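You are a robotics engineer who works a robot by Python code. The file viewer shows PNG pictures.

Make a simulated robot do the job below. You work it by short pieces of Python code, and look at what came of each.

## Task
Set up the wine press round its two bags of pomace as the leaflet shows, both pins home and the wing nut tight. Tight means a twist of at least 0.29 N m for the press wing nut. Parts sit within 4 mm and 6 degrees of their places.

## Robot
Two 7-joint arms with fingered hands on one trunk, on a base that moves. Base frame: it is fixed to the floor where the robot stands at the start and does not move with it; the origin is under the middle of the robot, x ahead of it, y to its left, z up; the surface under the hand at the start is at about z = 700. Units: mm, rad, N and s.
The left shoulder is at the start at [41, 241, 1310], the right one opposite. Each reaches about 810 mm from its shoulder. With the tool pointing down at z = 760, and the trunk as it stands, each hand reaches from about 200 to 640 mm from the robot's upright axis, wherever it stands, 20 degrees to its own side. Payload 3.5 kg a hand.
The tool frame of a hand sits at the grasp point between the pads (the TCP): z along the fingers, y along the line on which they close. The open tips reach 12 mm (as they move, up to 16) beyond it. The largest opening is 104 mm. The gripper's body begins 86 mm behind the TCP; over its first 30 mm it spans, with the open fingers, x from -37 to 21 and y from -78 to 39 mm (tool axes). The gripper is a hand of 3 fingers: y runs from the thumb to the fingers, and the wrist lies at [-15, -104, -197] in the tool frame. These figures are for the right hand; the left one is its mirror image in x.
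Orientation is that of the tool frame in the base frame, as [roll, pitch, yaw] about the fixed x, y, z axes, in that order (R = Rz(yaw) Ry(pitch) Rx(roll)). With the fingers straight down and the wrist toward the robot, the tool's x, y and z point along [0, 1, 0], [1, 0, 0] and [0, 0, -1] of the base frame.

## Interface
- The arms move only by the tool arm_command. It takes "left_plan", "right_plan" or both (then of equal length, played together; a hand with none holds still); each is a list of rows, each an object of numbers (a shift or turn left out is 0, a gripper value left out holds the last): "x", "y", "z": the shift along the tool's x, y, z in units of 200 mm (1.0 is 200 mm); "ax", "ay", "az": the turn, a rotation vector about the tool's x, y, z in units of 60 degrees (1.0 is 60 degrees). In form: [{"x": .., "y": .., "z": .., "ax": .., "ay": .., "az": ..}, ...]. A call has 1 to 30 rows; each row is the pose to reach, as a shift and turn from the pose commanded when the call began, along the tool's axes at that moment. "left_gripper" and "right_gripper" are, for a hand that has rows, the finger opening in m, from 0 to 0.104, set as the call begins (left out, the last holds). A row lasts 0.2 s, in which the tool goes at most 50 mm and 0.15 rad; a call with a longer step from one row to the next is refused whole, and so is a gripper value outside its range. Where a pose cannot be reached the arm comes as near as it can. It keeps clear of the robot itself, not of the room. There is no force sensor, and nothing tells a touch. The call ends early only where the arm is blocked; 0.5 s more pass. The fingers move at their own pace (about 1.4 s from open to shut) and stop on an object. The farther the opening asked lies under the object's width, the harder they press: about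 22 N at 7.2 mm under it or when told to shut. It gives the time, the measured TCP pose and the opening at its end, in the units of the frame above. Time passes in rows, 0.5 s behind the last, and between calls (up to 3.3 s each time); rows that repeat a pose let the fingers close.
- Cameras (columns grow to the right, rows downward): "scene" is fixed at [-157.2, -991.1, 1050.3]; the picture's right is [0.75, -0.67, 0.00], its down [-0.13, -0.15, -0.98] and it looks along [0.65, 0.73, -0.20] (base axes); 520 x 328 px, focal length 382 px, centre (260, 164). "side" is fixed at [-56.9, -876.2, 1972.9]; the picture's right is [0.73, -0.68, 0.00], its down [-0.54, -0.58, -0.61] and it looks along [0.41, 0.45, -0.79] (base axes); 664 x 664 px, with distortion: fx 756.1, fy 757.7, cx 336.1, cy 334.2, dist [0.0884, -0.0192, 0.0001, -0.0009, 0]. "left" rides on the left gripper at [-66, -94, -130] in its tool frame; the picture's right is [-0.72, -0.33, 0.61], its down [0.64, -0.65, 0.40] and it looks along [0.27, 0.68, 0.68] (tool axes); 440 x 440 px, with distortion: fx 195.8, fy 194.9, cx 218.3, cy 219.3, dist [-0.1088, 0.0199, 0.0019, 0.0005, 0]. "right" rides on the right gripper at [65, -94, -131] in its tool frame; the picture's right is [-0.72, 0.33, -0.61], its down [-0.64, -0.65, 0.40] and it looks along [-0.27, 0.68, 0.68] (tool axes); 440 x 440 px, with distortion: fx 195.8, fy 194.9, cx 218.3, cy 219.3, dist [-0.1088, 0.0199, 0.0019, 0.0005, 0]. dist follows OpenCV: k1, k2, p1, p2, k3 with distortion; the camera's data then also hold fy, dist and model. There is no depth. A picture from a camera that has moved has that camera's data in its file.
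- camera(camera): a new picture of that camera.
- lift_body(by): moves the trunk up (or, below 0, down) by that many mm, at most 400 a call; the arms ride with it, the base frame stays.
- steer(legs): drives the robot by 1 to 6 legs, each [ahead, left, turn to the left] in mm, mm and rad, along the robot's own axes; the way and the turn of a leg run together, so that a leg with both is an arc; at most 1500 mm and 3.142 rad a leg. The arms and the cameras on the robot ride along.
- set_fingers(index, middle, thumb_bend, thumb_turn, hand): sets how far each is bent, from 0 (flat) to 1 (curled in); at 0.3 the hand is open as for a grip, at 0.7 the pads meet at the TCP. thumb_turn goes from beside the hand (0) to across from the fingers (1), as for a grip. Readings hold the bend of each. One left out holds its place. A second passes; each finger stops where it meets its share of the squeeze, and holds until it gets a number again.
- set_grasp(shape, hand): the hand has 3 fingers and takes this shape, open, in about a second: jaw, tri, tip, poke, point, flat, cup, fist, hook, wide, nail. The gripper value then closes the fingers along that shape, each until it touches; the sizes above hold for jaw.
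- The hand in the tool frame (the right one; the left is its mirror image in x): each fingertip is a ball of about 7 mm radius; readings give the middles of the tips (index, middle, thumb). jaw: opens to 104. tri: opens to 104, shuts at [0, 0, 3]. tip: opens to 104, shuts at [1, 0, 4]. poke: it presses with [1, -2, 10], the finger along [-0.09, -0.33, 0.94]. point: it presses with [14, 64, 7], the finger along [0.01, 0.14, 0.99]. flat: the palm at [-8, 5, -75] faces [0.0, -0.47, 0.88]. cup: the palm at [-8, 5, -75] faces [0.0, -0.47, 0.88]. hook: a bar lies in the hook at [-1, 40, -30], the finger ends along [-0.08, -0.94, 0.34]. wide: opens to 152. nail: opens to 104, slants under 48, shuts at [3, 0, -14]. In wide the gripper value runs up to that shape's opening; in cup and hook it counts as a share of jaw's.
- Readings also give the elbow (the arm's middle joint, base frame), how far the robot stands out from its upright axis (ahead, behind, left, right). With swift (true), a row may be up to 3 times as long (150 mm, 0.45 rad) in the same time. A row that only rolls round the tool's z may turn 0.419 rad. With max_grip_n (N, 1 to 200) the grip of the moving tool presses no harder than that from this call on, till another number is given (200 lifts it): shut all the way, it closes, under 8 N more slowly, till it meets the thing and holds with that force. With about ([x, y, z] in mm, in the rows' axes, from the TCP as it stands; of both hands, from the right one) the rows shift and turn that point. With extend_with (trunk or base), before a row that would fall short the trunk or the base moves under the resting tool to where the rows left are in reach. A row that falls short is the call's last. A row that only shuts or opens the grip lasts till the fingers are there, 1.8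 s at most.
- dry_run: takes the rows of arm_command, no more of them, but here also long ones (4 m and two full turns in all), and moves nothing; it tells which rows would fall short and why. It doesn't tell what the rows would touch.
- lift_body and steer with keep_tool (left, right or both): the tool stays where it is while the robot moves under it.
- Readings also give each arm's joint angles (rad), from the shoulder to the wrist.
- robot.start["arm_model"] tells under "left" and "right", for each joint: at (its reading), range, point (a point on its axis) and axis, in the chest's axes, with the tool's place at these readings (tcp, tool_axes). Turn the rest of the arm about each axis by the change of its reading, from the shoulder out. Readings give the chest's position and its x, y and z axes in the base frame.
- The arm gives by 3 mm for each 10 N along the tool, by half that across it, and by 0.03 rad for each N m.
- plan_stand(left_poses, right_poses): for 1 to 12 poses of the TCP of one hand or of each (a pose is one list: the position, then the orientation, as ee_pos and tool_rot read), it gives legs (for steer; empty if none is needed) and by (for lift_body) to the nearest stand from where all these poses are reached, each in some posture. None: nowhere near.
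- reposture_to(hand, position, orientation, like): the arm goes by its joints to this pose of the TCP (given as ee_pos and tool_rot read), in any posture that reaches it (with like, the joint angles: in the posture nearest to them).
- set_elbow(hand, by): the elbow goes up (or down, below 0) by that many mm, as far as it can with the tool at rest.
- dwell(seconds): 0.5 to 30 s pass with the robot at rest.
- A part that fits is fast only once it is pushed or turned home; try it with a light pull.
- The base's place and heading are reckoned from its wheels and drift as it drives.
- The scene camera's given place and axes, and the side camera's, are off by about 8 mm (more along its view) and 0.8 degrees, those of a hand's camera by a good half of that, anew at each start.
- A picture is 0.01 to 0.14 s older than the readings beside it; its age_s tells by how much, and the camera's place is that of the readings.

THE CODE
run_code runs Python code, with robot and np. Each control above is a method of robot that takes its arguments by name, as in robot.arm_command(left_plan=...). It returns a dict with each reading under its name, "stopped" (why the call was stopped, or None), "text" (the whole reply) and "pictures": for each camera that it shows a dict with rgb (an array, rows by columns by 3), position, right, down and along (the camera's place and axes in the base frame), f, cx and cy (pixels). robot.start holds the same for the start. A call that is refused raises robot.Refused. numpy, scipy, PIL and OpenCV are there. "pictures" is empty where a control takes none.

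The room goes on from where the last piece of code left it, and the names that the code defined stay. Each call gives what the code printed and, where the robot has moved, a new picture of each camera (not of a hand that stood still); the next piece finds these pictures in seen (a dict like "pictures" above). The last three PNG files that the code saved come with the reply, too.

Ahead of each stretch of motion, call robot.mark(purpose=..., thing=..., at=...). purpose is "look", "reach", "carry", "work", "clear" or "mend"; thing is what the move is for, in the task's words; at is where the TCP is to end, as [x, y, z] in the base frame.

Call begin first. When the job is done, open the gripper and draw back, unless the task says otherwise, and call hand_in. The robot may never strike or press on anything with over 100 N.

Request:
begin()

```text
The code runs in /workdir/runs/start0.
time: 0.0
left_ee_pos: [393.8, 114.5, 1056.8]
left_tool_rot: [-3.141, 0.001, 1.57]
left_grip_width: 103.8
left_shape: jaw
left_bend: [0.3, 0.3, 0.3, 0.97]
left_fingertips: [[-5.6, 57.5, 2.8], [11.3, 58.5, 3.7], [-0.4, -58.7, 1.9]]
left_joint angles: [0.304, -0.126, -0.401, 2.351, -0.29, -2.004, 0.208]
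left_elbow: [139.5, 193.7, 1026.0]
right_ee_pos: [391.1, -265.3, 1016.1]
right_tool_rot: [3.141, 0.0, 1.57]
right_grip_width: 103.8
right_shape: jaw
right_bend: [0.3, 0.3, 0.3, 0.97]
right_fingertips: [[5.9, 58.1, 3.4], [-10.4, 59.0, 3.9], [0.4, -58.9, 2.0]]
right_joint angles: [0.12, 0.454, -0.058, 2.391, 0.344, -1.73, 0.368]
right_elbow: [86.7, -372.9, 1040.7]
trunk travel left (down, up): [-405.0, 349.0]
robot x, y, heading: [3.5, 2.3, 0.001]
stands out: [470.0, 240.0, 299.0, 438.0]
chest position: [20.3, -1.1, 1310.9]
chest axes: [[0.9983, 0.0, -0.059], [0.0, 1.0, 0.0], [0.059, 0.0, 0.9983]]
at 0 s; pictures: scene, right, left, side
```

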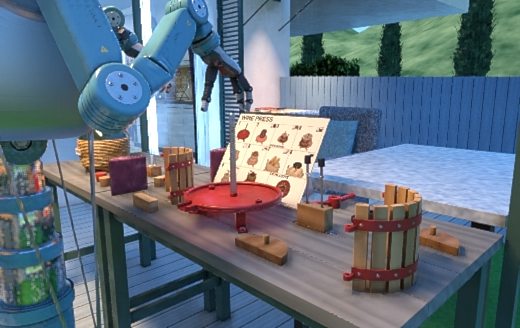

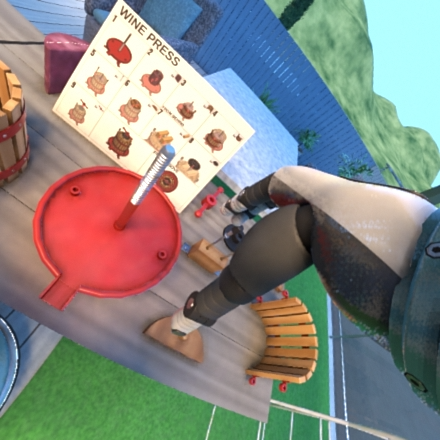

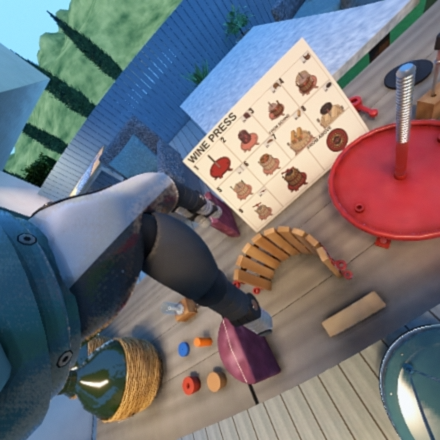

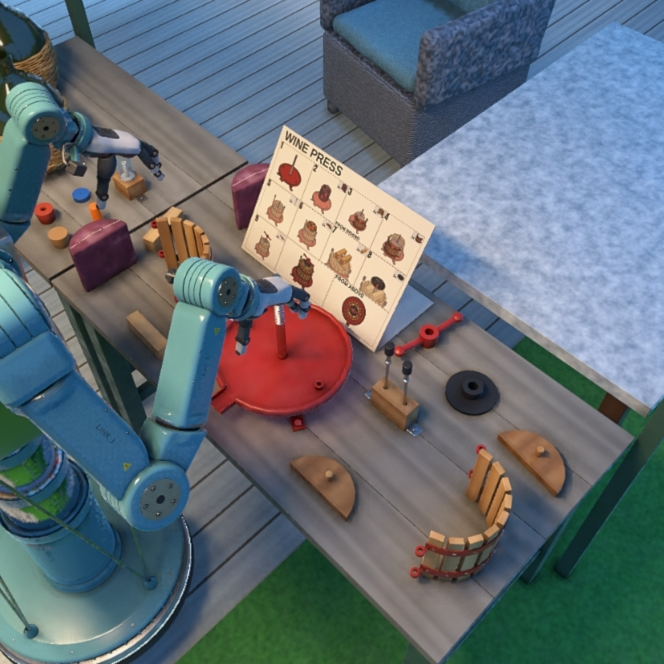

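```python
import cv2, os, json
from PIL import Image
print(robot.start.keys())
P=robot.start['pictures']
for k,v in P.items():
    print(k,{a:(b if a!='rgb' else b.shape) for a,b in v.items()})
def crop(pic,box,s,name):
    im=Image.fromarray(pic['rgb']).crop(box)
    im=im.resize((int(im.width*s),int(im.height*s)),Image.LANCZOS); im.save(name)
crop(P['side'],(230,115,450,360),5,'a.png')
crop(P['right'],(40,0,270,230),5,'b.png')
crop(P['left'],(170,30,380,245),5,'c.png')
print(robot.start['arm_model'])
```

```text
dict_keys(['stopped', 'text', 'time', 'left_ee_pos', 'left_tool_rot', 'left_grip_width', 'left_shape', 'left_bend', 'left_fingertips', 'left_joint angles', 'left_elbow', 'right_ee_pos', 'right_tool_rot', 'right_grip_width', 'right_shape', 'right_bend', 'right_fingertips', 'right_joint angles', 'right_elbow', 'trunk travel left (down, up)', 'robot x, y, heading', 'stands out', 'chest position', 'chest axes', 'pictures', 'arm_model'])
scene {'position': array([-157.2, -991.1, 1050.3]), 'right': array([ 0.7469, -0.665 ,  0.    ]), 'down': array([-0.1305, -0.1465, -0.9806]), 'along': array([ 0.6521,  0.7323, -0.1962]), 'f': 381.5, 'cx': 260.0, 'cy': 164.0, 'age_s': 0.104, 'rgb': (328, 520, 3)}
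right {'position': array([ 295.5, -198.6, 1146.9]), 'right': array([ 0.3248, -0.72  ,  0.6133]), 'down': array([-0.6527, -0.6399, -0.4056]), 'along': array([ 0.6845, -0.2685, -0.6778]), 'f': 195.8, 'cx': 218.3, 'cy': 219.3, 'fy': 194.9, 'dist': array([-0.1088,  0.0199,  0.0019,  0.0005,  0.    ]), 'model': 'radial', 'age_s': 0.082, 'rgb': (440, 440, 3)}
left {'position': array([ 298.9,   48.1, 1186.9]), 'right': array([-0.3259, -0.7203, -0.6123]), 'down': array([-0.6537,  0.6396, -0.4045]), 'along': array([ 0.683 ,  0.2684, -0.6793]), 'f': 195.8, 'cx': 218.3, 'cy': 219.3, 'fy': 194.9, 'dist': array([-0.1088,  0.0199,  0.0019,  0.0005,  0.    ]), 'model': 'radial', 'age_s': 0.095, 'rgb': (440, 440, 3)}
side {'position': array([ -56.9, -876.2, 1972.9]), 'right': array([ 0.7337, -0.6794,  0.    ]), 'down': array([-0.5398, -0.5829, -0.6074]), 'along': array([ 0.4127,  0.4456, -0.7944]), 'f': 756.1, 'cx': 336.1, 'cy': 334.2, 'fy': 757.7, 'dist': array([ 0.0884, -0.0192,  0.0001, -0.0009,  0.    ]), 'model': 'radial', 'age_s': 0.105, 'rgb': (664, 664, 3)}
{'left': {'at': [0.30369, -0.12584, -0.40073, 2.35096, -0.28885, -2.00311, 0.20717], 'range': [[-1.15192, 2.96706], [-0.40143, 2.56563], [-2.56563, 2.56563], [0.03491, 2.51327], [-2.86234, 2.86234], [-2.00713, 2.00713], [-3.00197, 3.00197]], 'point': [[20.0, 173.5, 0.0], [20.0, 240.5, 0.0], [46.8, 229.2, -85.7], [134.3, 191.6, -276.3], [193.9, 164.5, -209.4], [270.7, 129.2, -40.0], [306.3, 129.2, -81.9]], 'axis': [[0.0, -1.0, 0.0], [0.9542, 0.0, 0.299], [-0.2967, 0.1254, 0.9467], [-0.4068, -0.9135, -0.0065], [-0.4054, 0.1869, -0.8948], [-0.1567, -0.9786, -0.1334], [-0.6479, -0.0001, 0.7617]], 'slides': [False, False, False, False, False, False, False], 'tcp': [386.6, 114.1, -230.7], 'tool_axes': [[0.0, 1.0, 0.0001], [0.9983,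 0.0, 0.059], [0.059, 0.0001, -0.9983]]}, 'right': {'at': [0.11956, 0.45326, -0.0576, 2.39145, 0.34383, -1.7298, 0.36792], 'range': [[-1.15192, 2.96706], [-0.40143, 2.56563], [-2.56563, 2.56563], [0.03491, 2.51327], [-2.86234, 2.86234], [-2.00713, 2.00713], [-3.00197, 3.00197]], 'point': [[20.0, -173.5, 0.0], [20.0, -240.5, 0.0], [29.7, -280.1, -80.8], [80.9, -371.1, -266.5], [157.3, -346.9, -218.1], [270.8, -279.6, -82.3], [306.4, -279.6, -124.2]], 'axis': [[0.0, -1.0, 0.0], [-0.9929, 0.0, -0.1193], [0.1073, -0.4379, -0.8926], [0.0049, -0.8975, 0.441], [0.5993, 0.3557, 0.7172], [0.2745, -0.9329, 0.2333], [0.6477, 0.0001, -0.7619]], 'slides': [False, False, False, False, False, False, False], 'tcp': [386.6, -264.5, -273.1], 'tool_axes': [[-0.0004, 1.0, -0.0003], [0.9983, 0.0005, 0.0588], [0.0588, -0.0003, -0.9983]]}}
at 0 s; pictures: a.png, b.png, c.png
```

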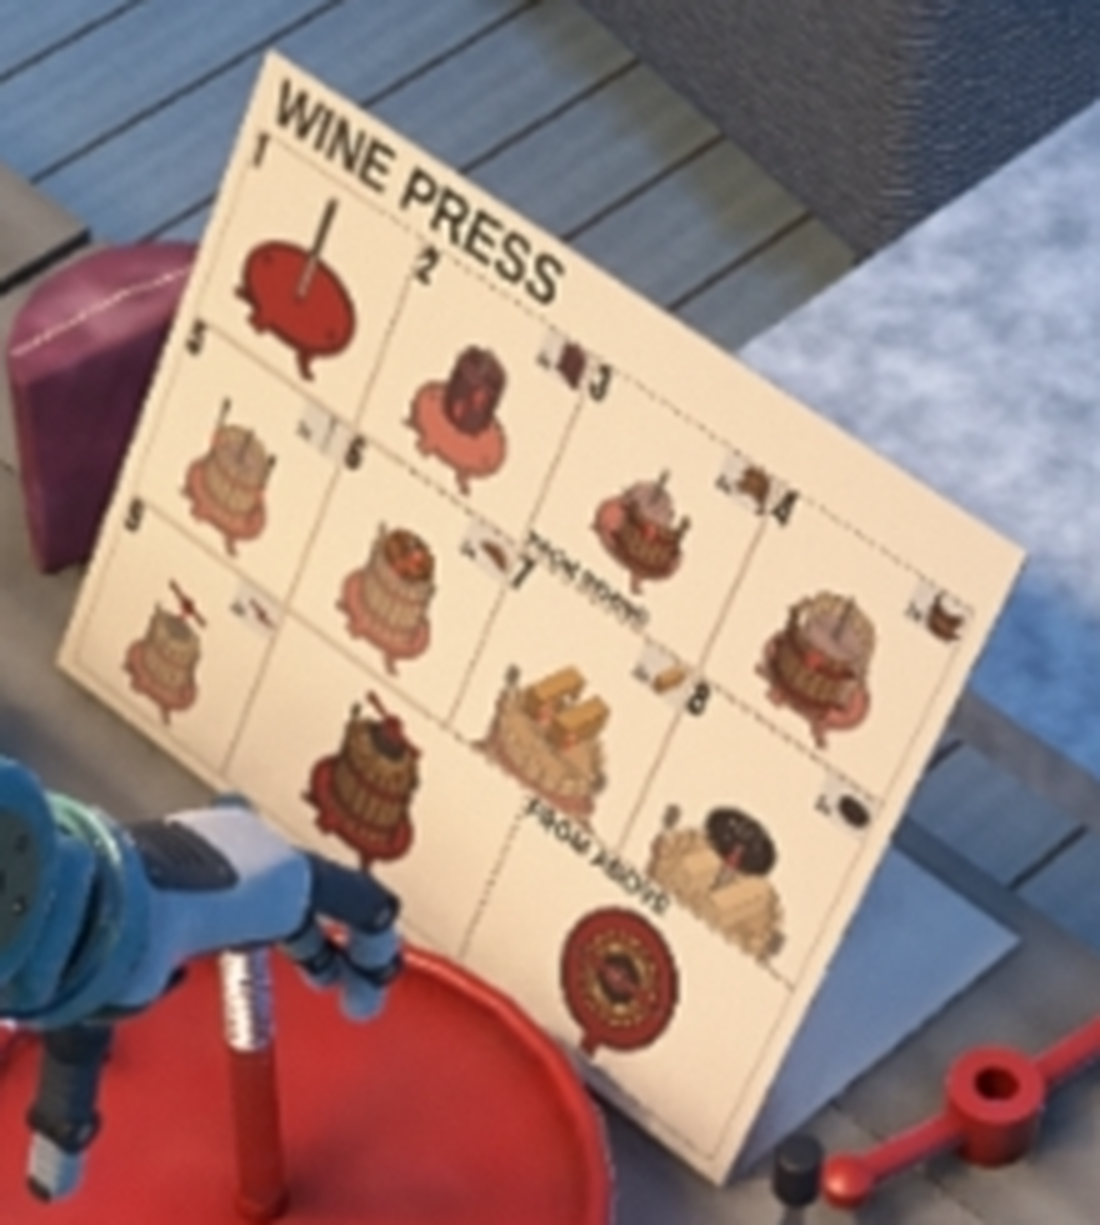

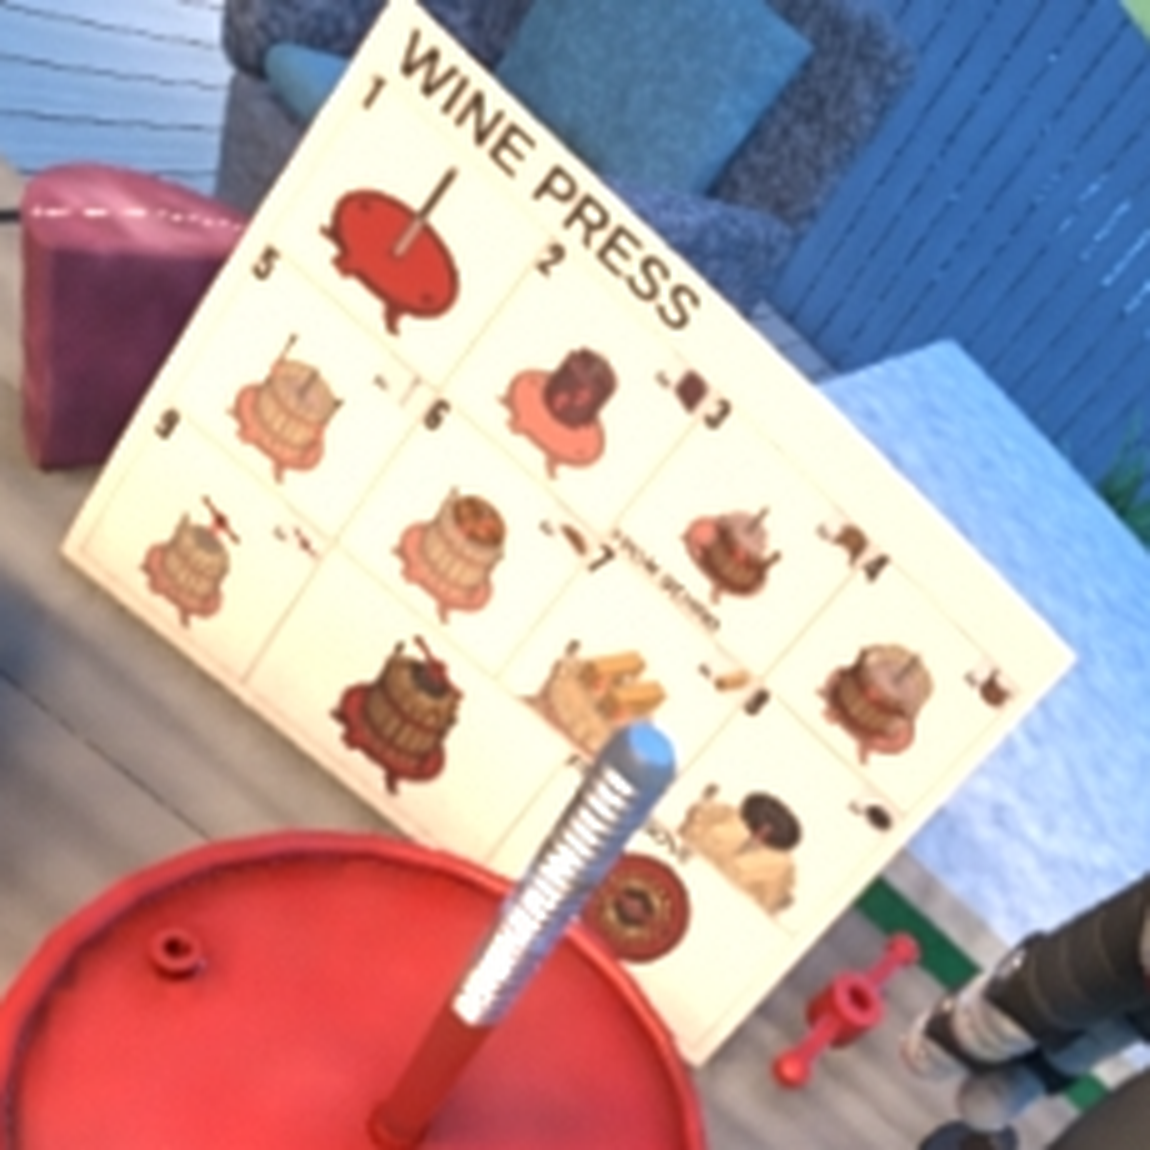

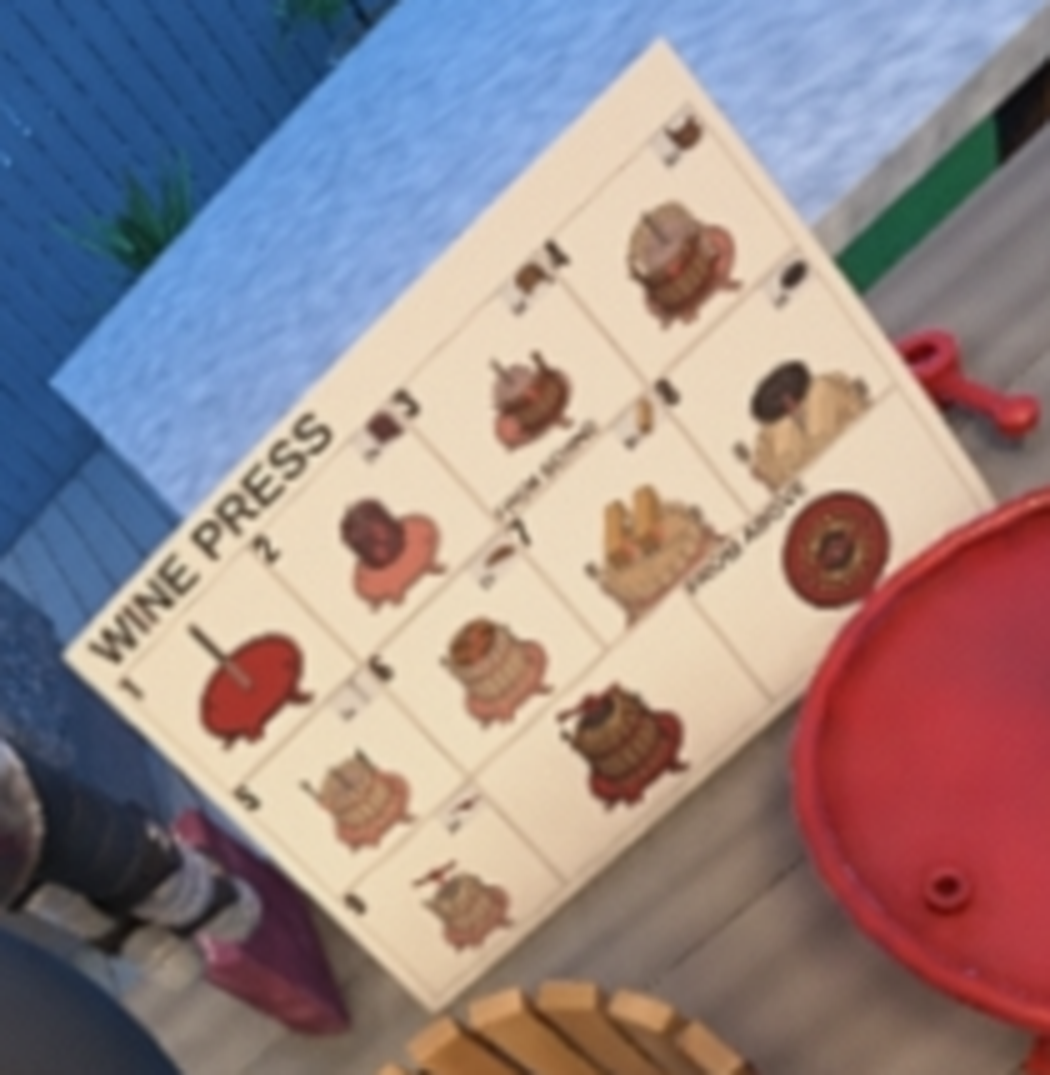

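```python
def avg(cam,n=8):
    ps=[robot.camera(camera=cam)['pictures'][cam] for i in range(n)]
    p=dict(ps[-1]); p['rgb']=np.mean([q['rgb'].astype(float) for q in ps],0).round().astype(np.uint8)
    return p
A={c:avg(c) for c in ['scene','side','left','right']}
crop(A['side'],(20,130,270,400),4.5,'a.png')
crop(A['side'],(340,290,600,600),4,'b.png')
crop(A['scene'],(70,100,480,310),3.4,'c.png')
```

```text
at 0 s; pictures: a.png, b.png, c.png
```

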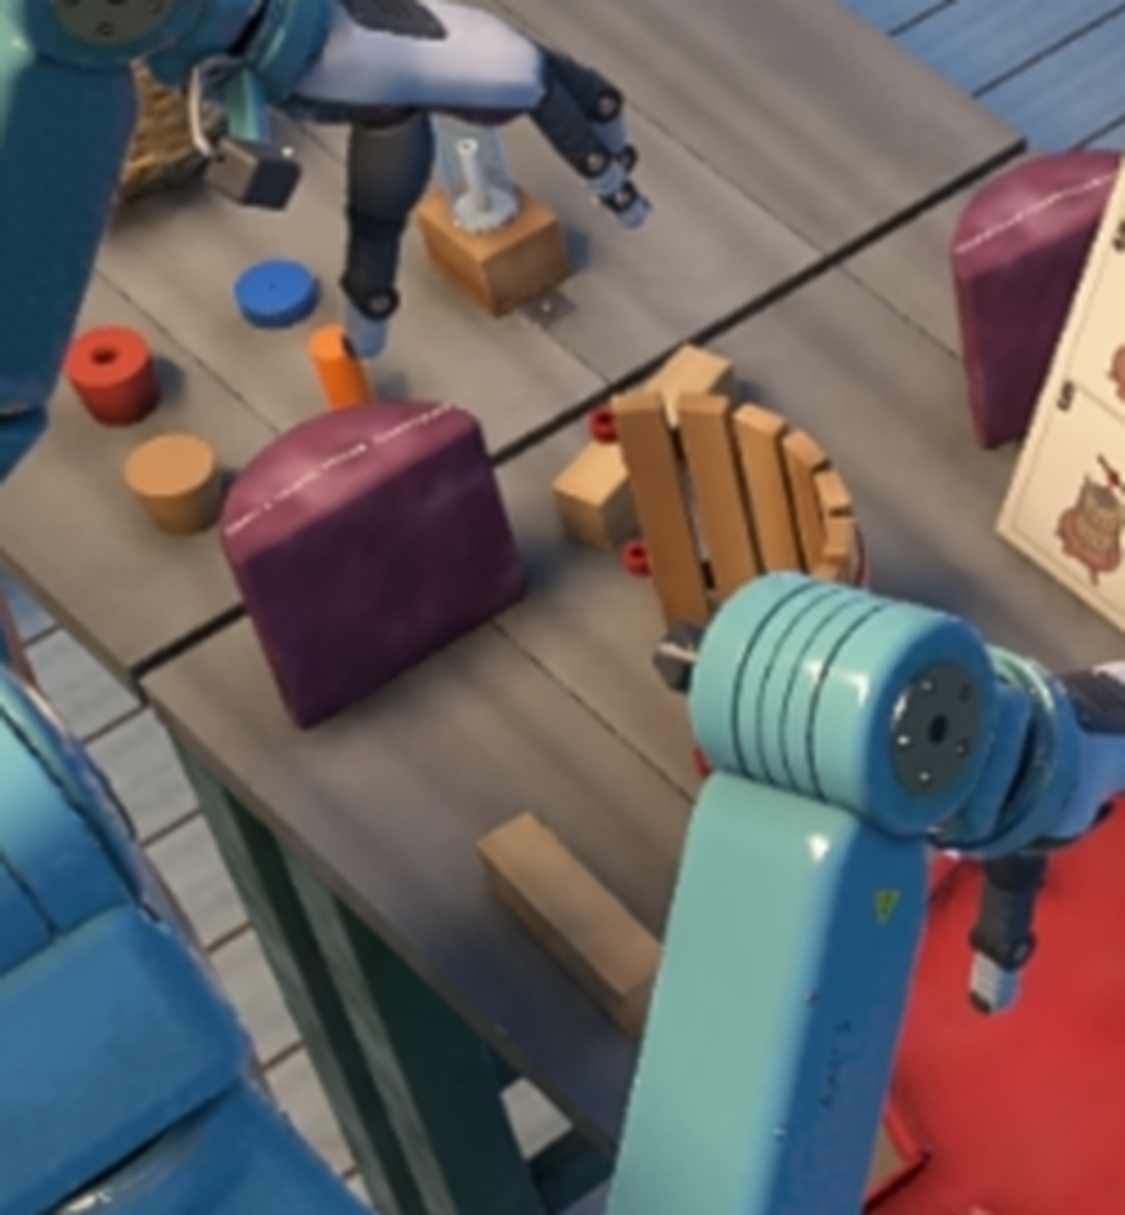

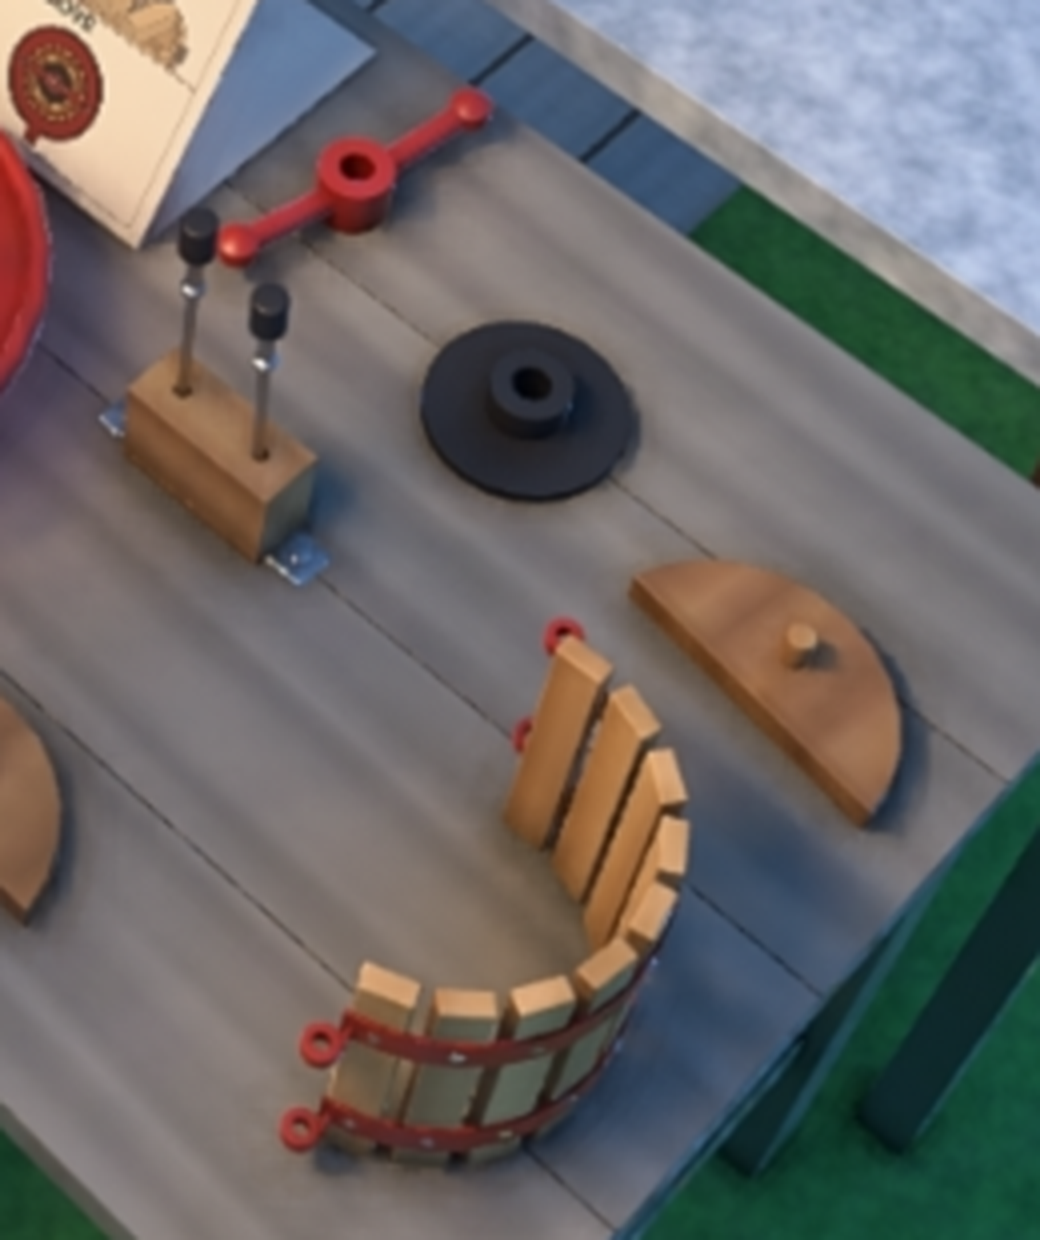

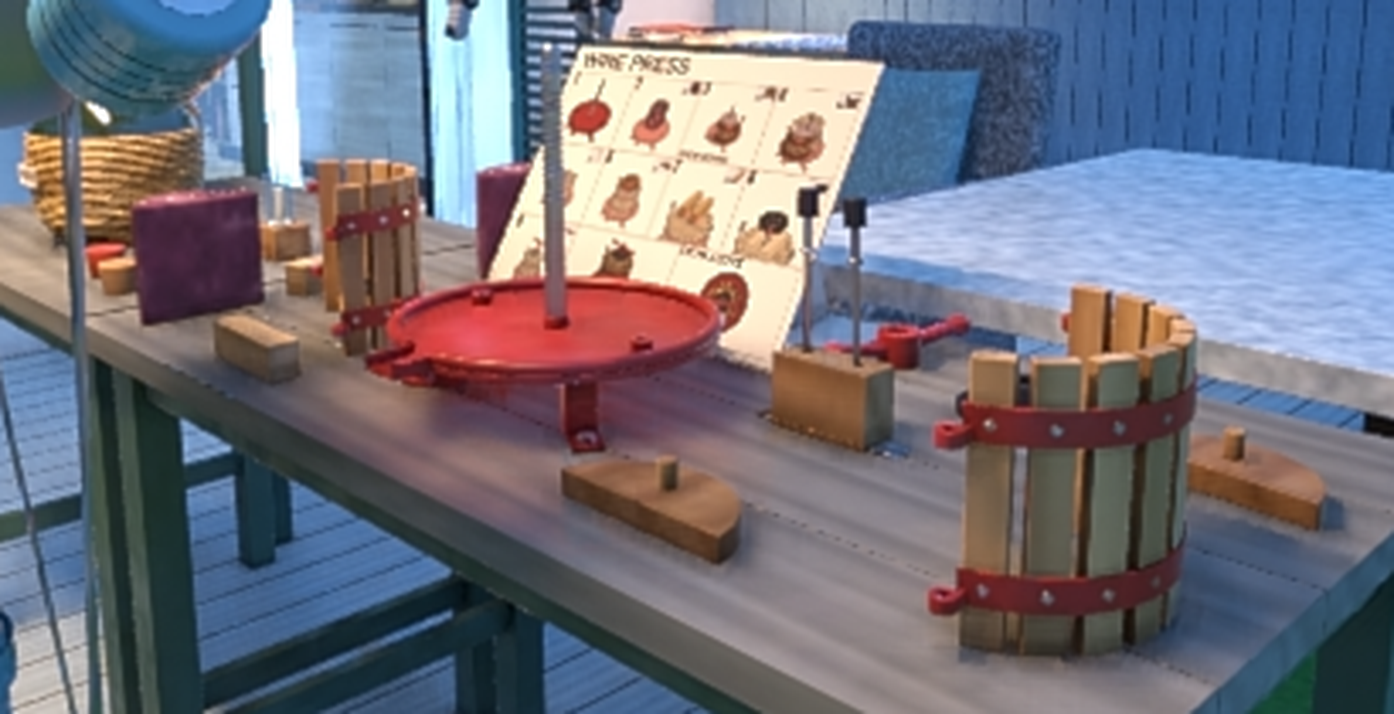

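```python
def K(p):
    return np.array([[p['f'],0,p['cx']],[0,p.get('fy',p['f']),p['cy']],[0,0,1.]])
def D(p): return np.array(p.get('dist',np.zeros(5)),float)
def Rc(p): return np.array([p['right'],p['down'],p['along']],float)
def ray(p,u,v):
    n=cv2.undistortPointsIter(np.array([[[u,v]]],float),K(p),D(p),None,None,(cv2.TERM_CRITERIA_COUNT|cv2.TERM_CRITERIA_EPS,100,1e-10))[0,0]
    d=Rc(p).T@np.array([n[0],n[1],1.]); return np.array(p['position'],float),d/np.linalg.norm(d)
def onz(p,u,v,z):
    o,d=ray(p,u,v); return o+d*(z-o[2])/d[2]
def proj(p,X):
    X=np.atleast_2d(np.array(X,float)); c=(X-p['position'])@Rc(p).T
    x=c[:,0]/c[:,2]; y=c[:,1]/c[:,2]; k=D(p); r2=x*x+y*y
    g=1+k[0]*r2+k[1]*r2**2+k[4]*r2**3
    xd=x*g+2*k[2]*x*y+k[3]*(r2+2*x*x); yd=y*g+k[2]*(r2+2*y*y)+2*k[3]*x*y
    return np.stack([p['f']*xd+p['cx'],p.get('fy',p['f'])*yd+p['cy']],1)
def tri(obs):
    M=np.zeros((3,3));b=np.zeros(3);rs=[]
    for p,u,v in obs:
        o,d=ray(p,u,v); Q=np.eye(3)-np.outer(d,d); M+=Q;b+=Q@o;rs.append((o,Q))
    X=np.linalg.solve(M,b); return X,[round(float(np.linalg.norm(Q@(X-o))),1) for o,Q in rs]
def rect(p,O,U,V,w,h,s):
    # plane picture: origin O, U right, V down, w x h mm, s px/mm
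    xs,ys=np.meshgrid(np.arange(int(w*s))/s,np.arange(int(h*s))/s)
    X=np.array(O,float)+xs.reshape(-1,1)*np.array(U,float)+ys.reshape(-1,1)*np.array(V,float)
    uv=proj(p,X).astype(np.float32).reshape(xs.shape+(2,))
    return cv2.remap(p['rgb'],uv[...,0],uv[...,1],cv2.INTER_CUBIC)
S,Sd,L0,R0=A['scene'],A['side'],A['left'],A['right']
cs=[]
for a,b,c in [((284,124.5),(119.5,-1),(302.5,37.5)),((435.5,225.5),(255,131),None)]:
    pass
TL=tri([(Sd,284,124.5),(L0,182.5,161),(S,240.5,113)]); TR=tri([(Sd,435.5,225.5),(L0,302.5,37.5),(R0,255,131),(S,329.5,118)])
BL=tri([(Sd,241,248),(L0,256.5,232),(R0,52,110)]); BR=tri([(Sd,374.5,352),(R0,180,213)])
print(TL,TR,BL,BR)
U=TR[0]-TL[0]; w=np.linalg.norm(U);U/=w; V=BL[0]-TL[0];h=np.linalg.norm(V);V/=h
for n,p in zip('abc',[Sd,R0,L0]):
    Image.fromarray(rect(p,TL[0],U,V,w,h,4.2)).save(n+'.png')
```

```text
(array([764.07302233, 158.33882987, 963.86298852]), [10.9, 8.2, 8.9]) (array([ 783.05289014, -251.43565644,  966.40268924]), [5.4, 2.4, 8.6, 8.2]) (array([600.3121152 , 133.77439051, 747.44578091]), [10.9, 5.8, 8.6]) (array([ 627.19340932, -257.88044644,  726.77793724]), [9.7, 9.7])
at 0 s; pictures: a.png, b.png, c.png
```

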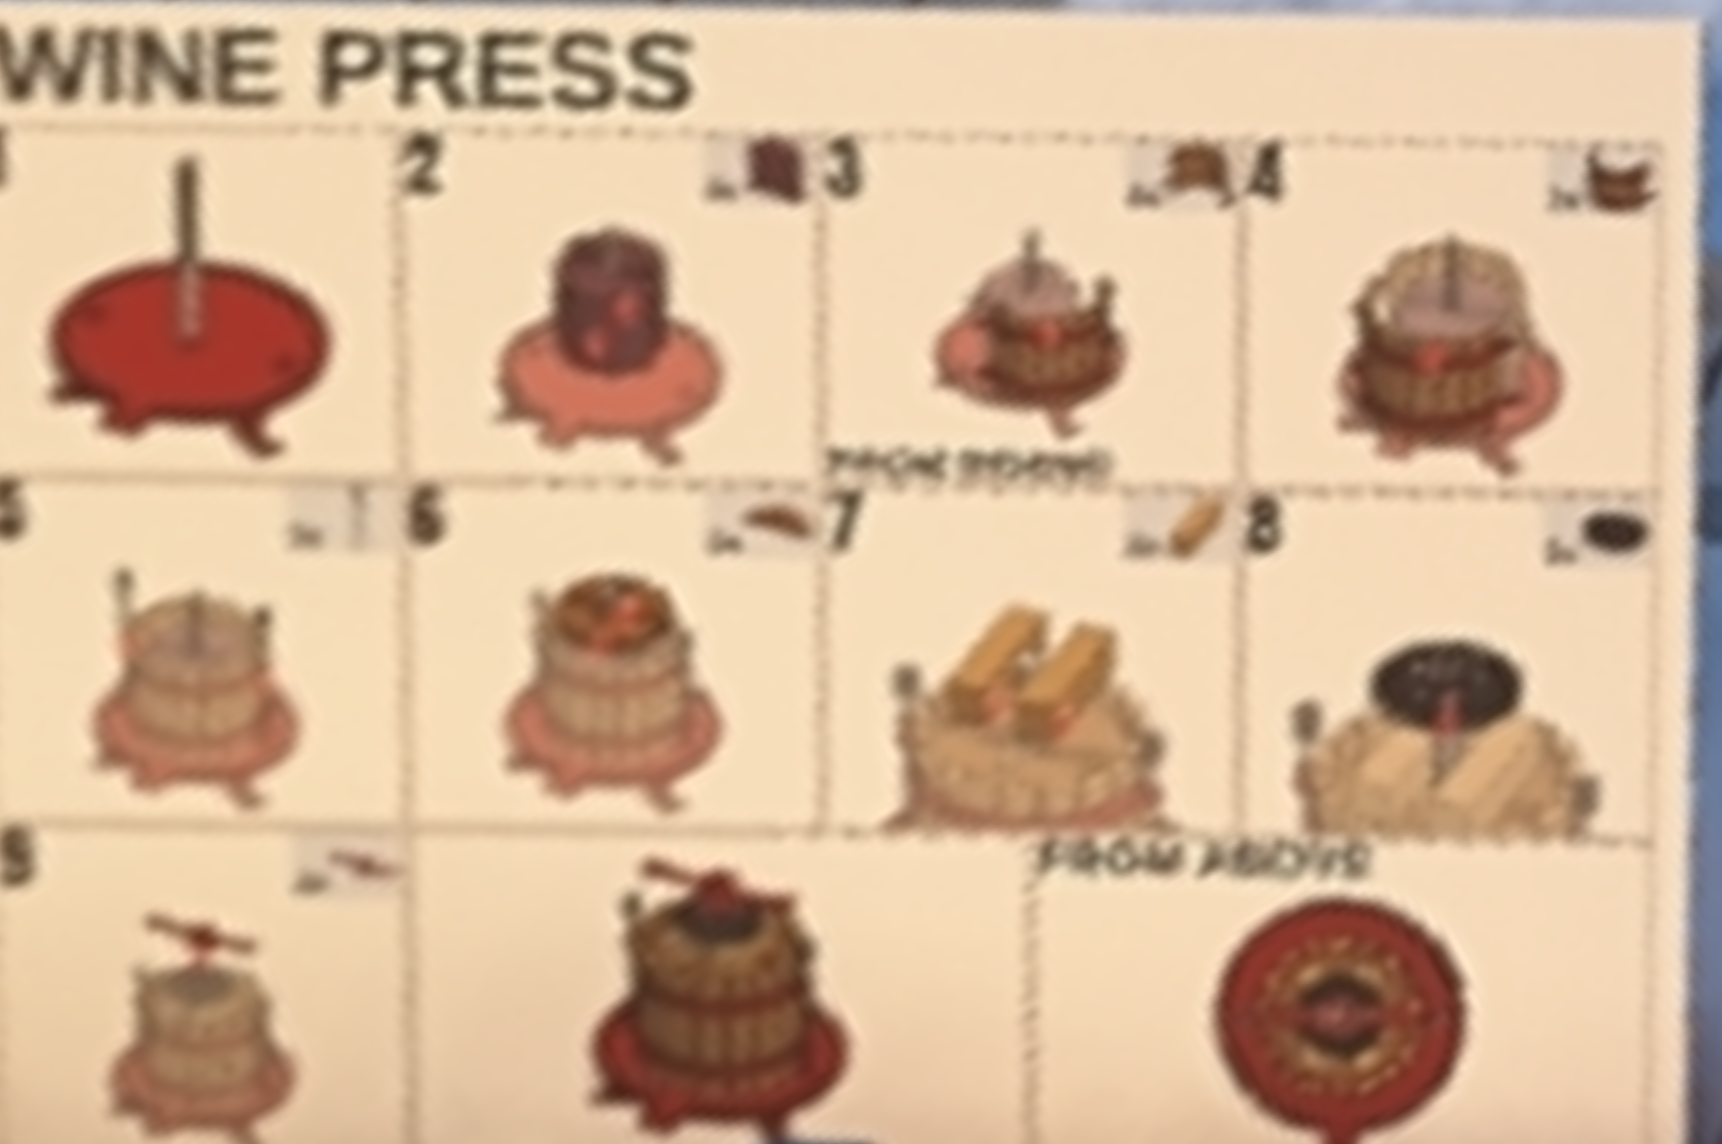

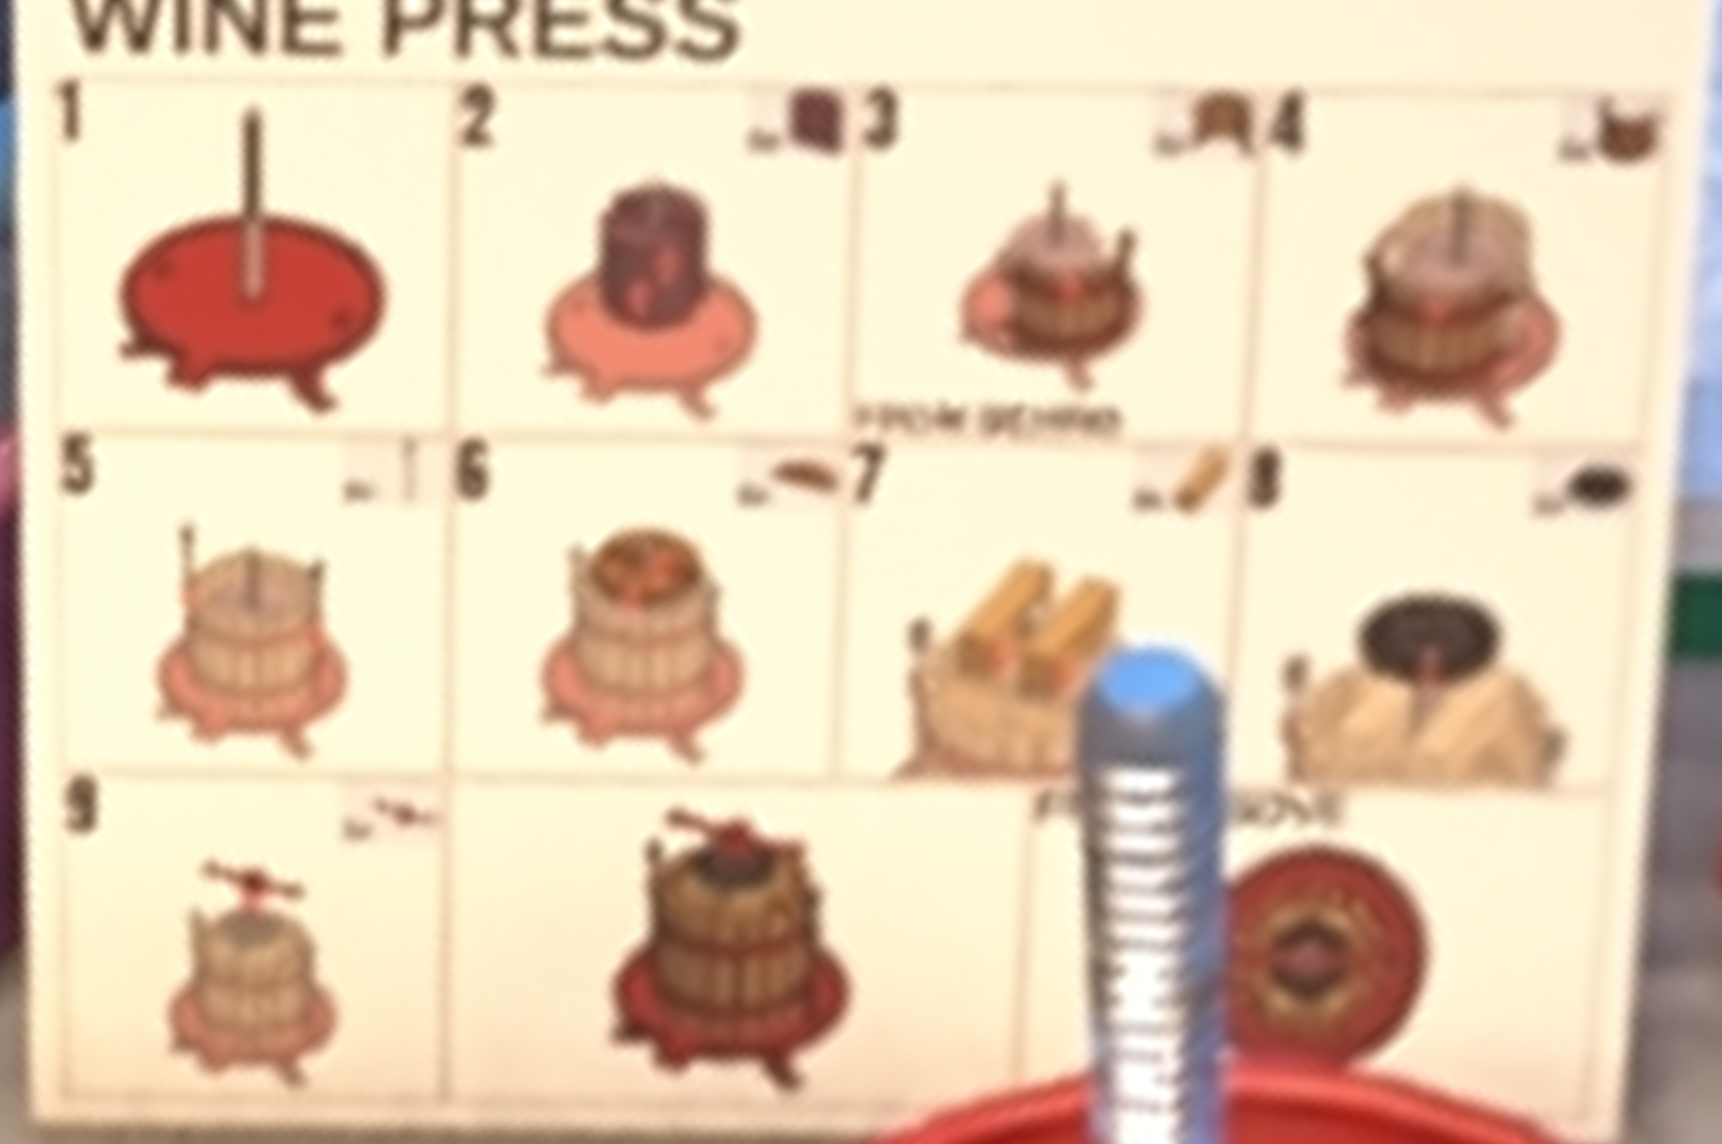

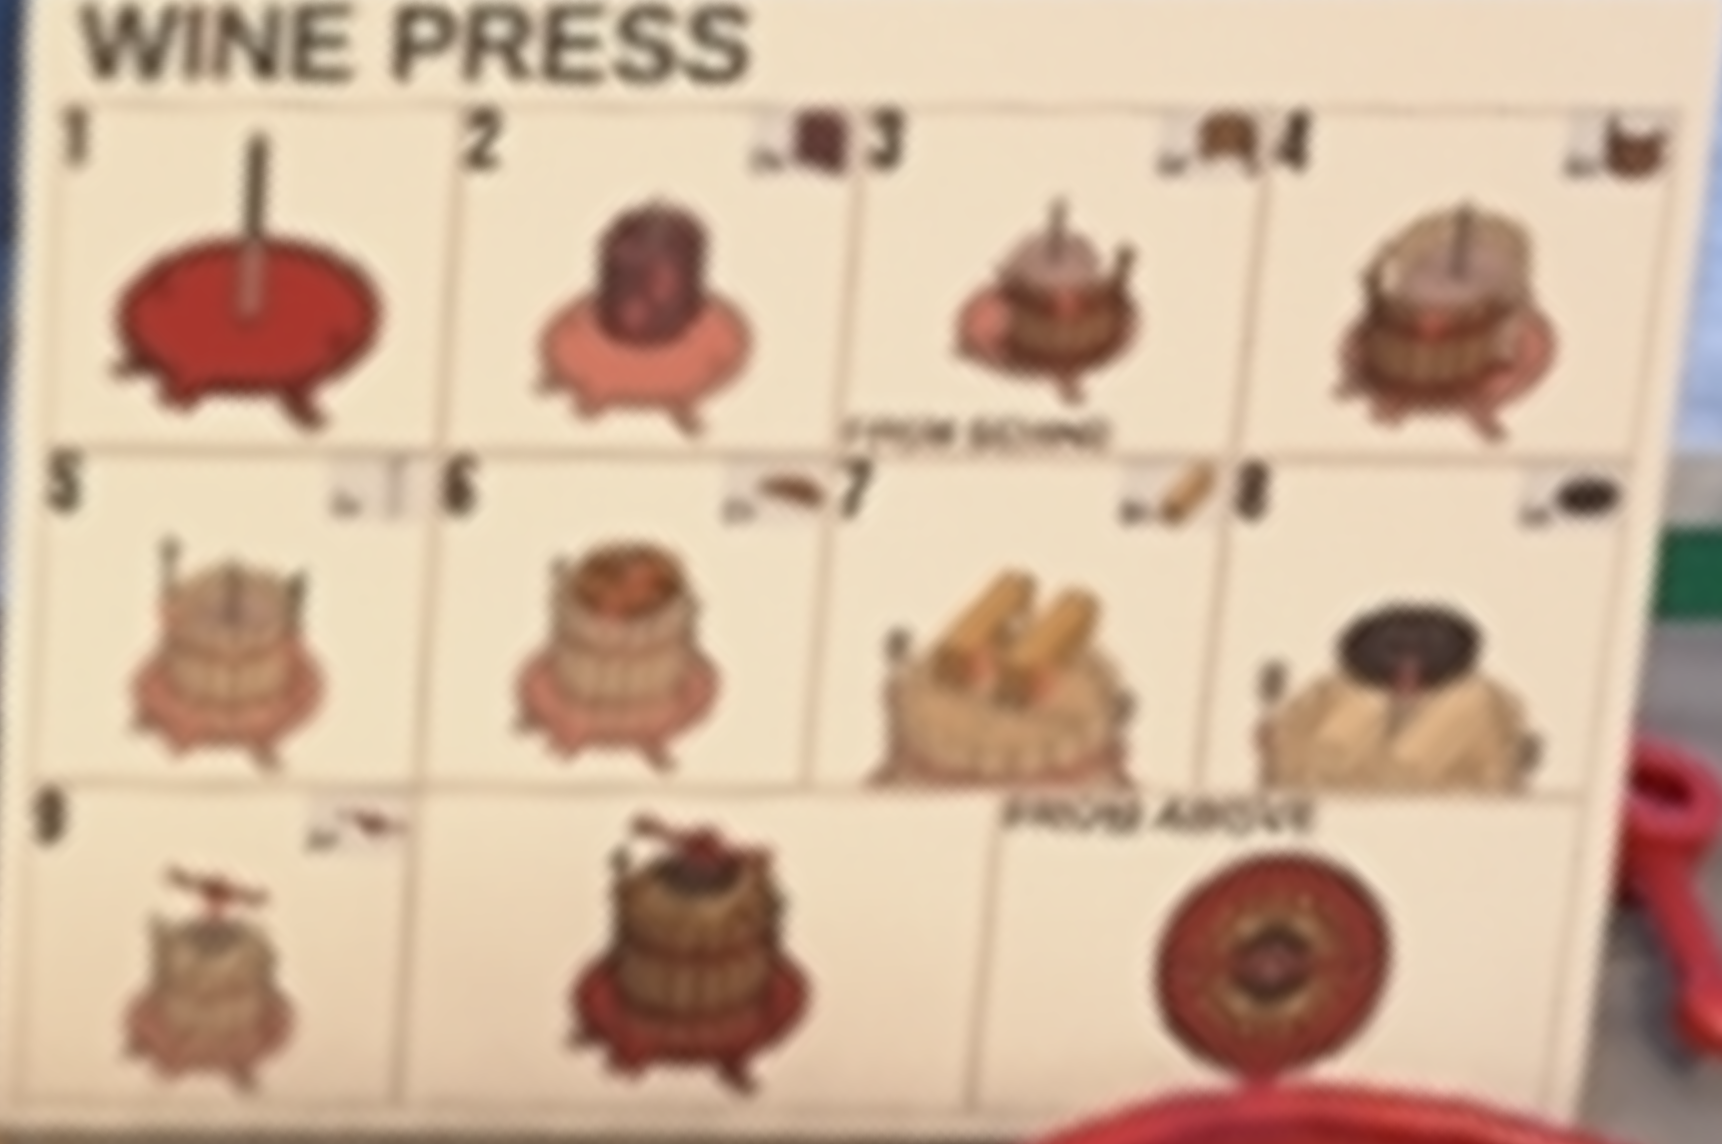

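```python
from PIL import ImageDraw
def topview(p,x0,x1,y0,y1,z,s,name=None,step=50):
    im=rect(p,[x1,y1,z],[0,-1,0],[-1,0,0],y1-y0,x1-x0,s)
    im=Image.fromarray(im); d=ImageDraw.Draw(im,'RGBA')
    for x in range(int(np.ceil(x0/step))*step,int(x1)+1,step):
        d.line([(0,(x1-x)*s),(im.width,(x1-x)*s)],fill=(255,255,255,60)); d.text((2,(x1-x)*s),str(x),fill=(255,255,0,255))
    for y in range(int(np.ceil(y0/step))*step,int(y1)+1,step):
        d.line([((y1-y)*s,0),((y1-y)*s,im.height)],fill=(255,255,255,60)); d.text(((y1-y)*s+2,2),str(y),fill=(255,255,0,255))
    if name: im.save(name)
    return im
topview(Sd,200,900,-800,600,700,1.2,'a.png')
topview(L0,200,900,-400,700,700,1.3,'b.png')
topview(R0,200,900,-800,400,700,1.3,'c.png')
```

```text
at 0 s; pictures: a.png, b.png, c.png
```

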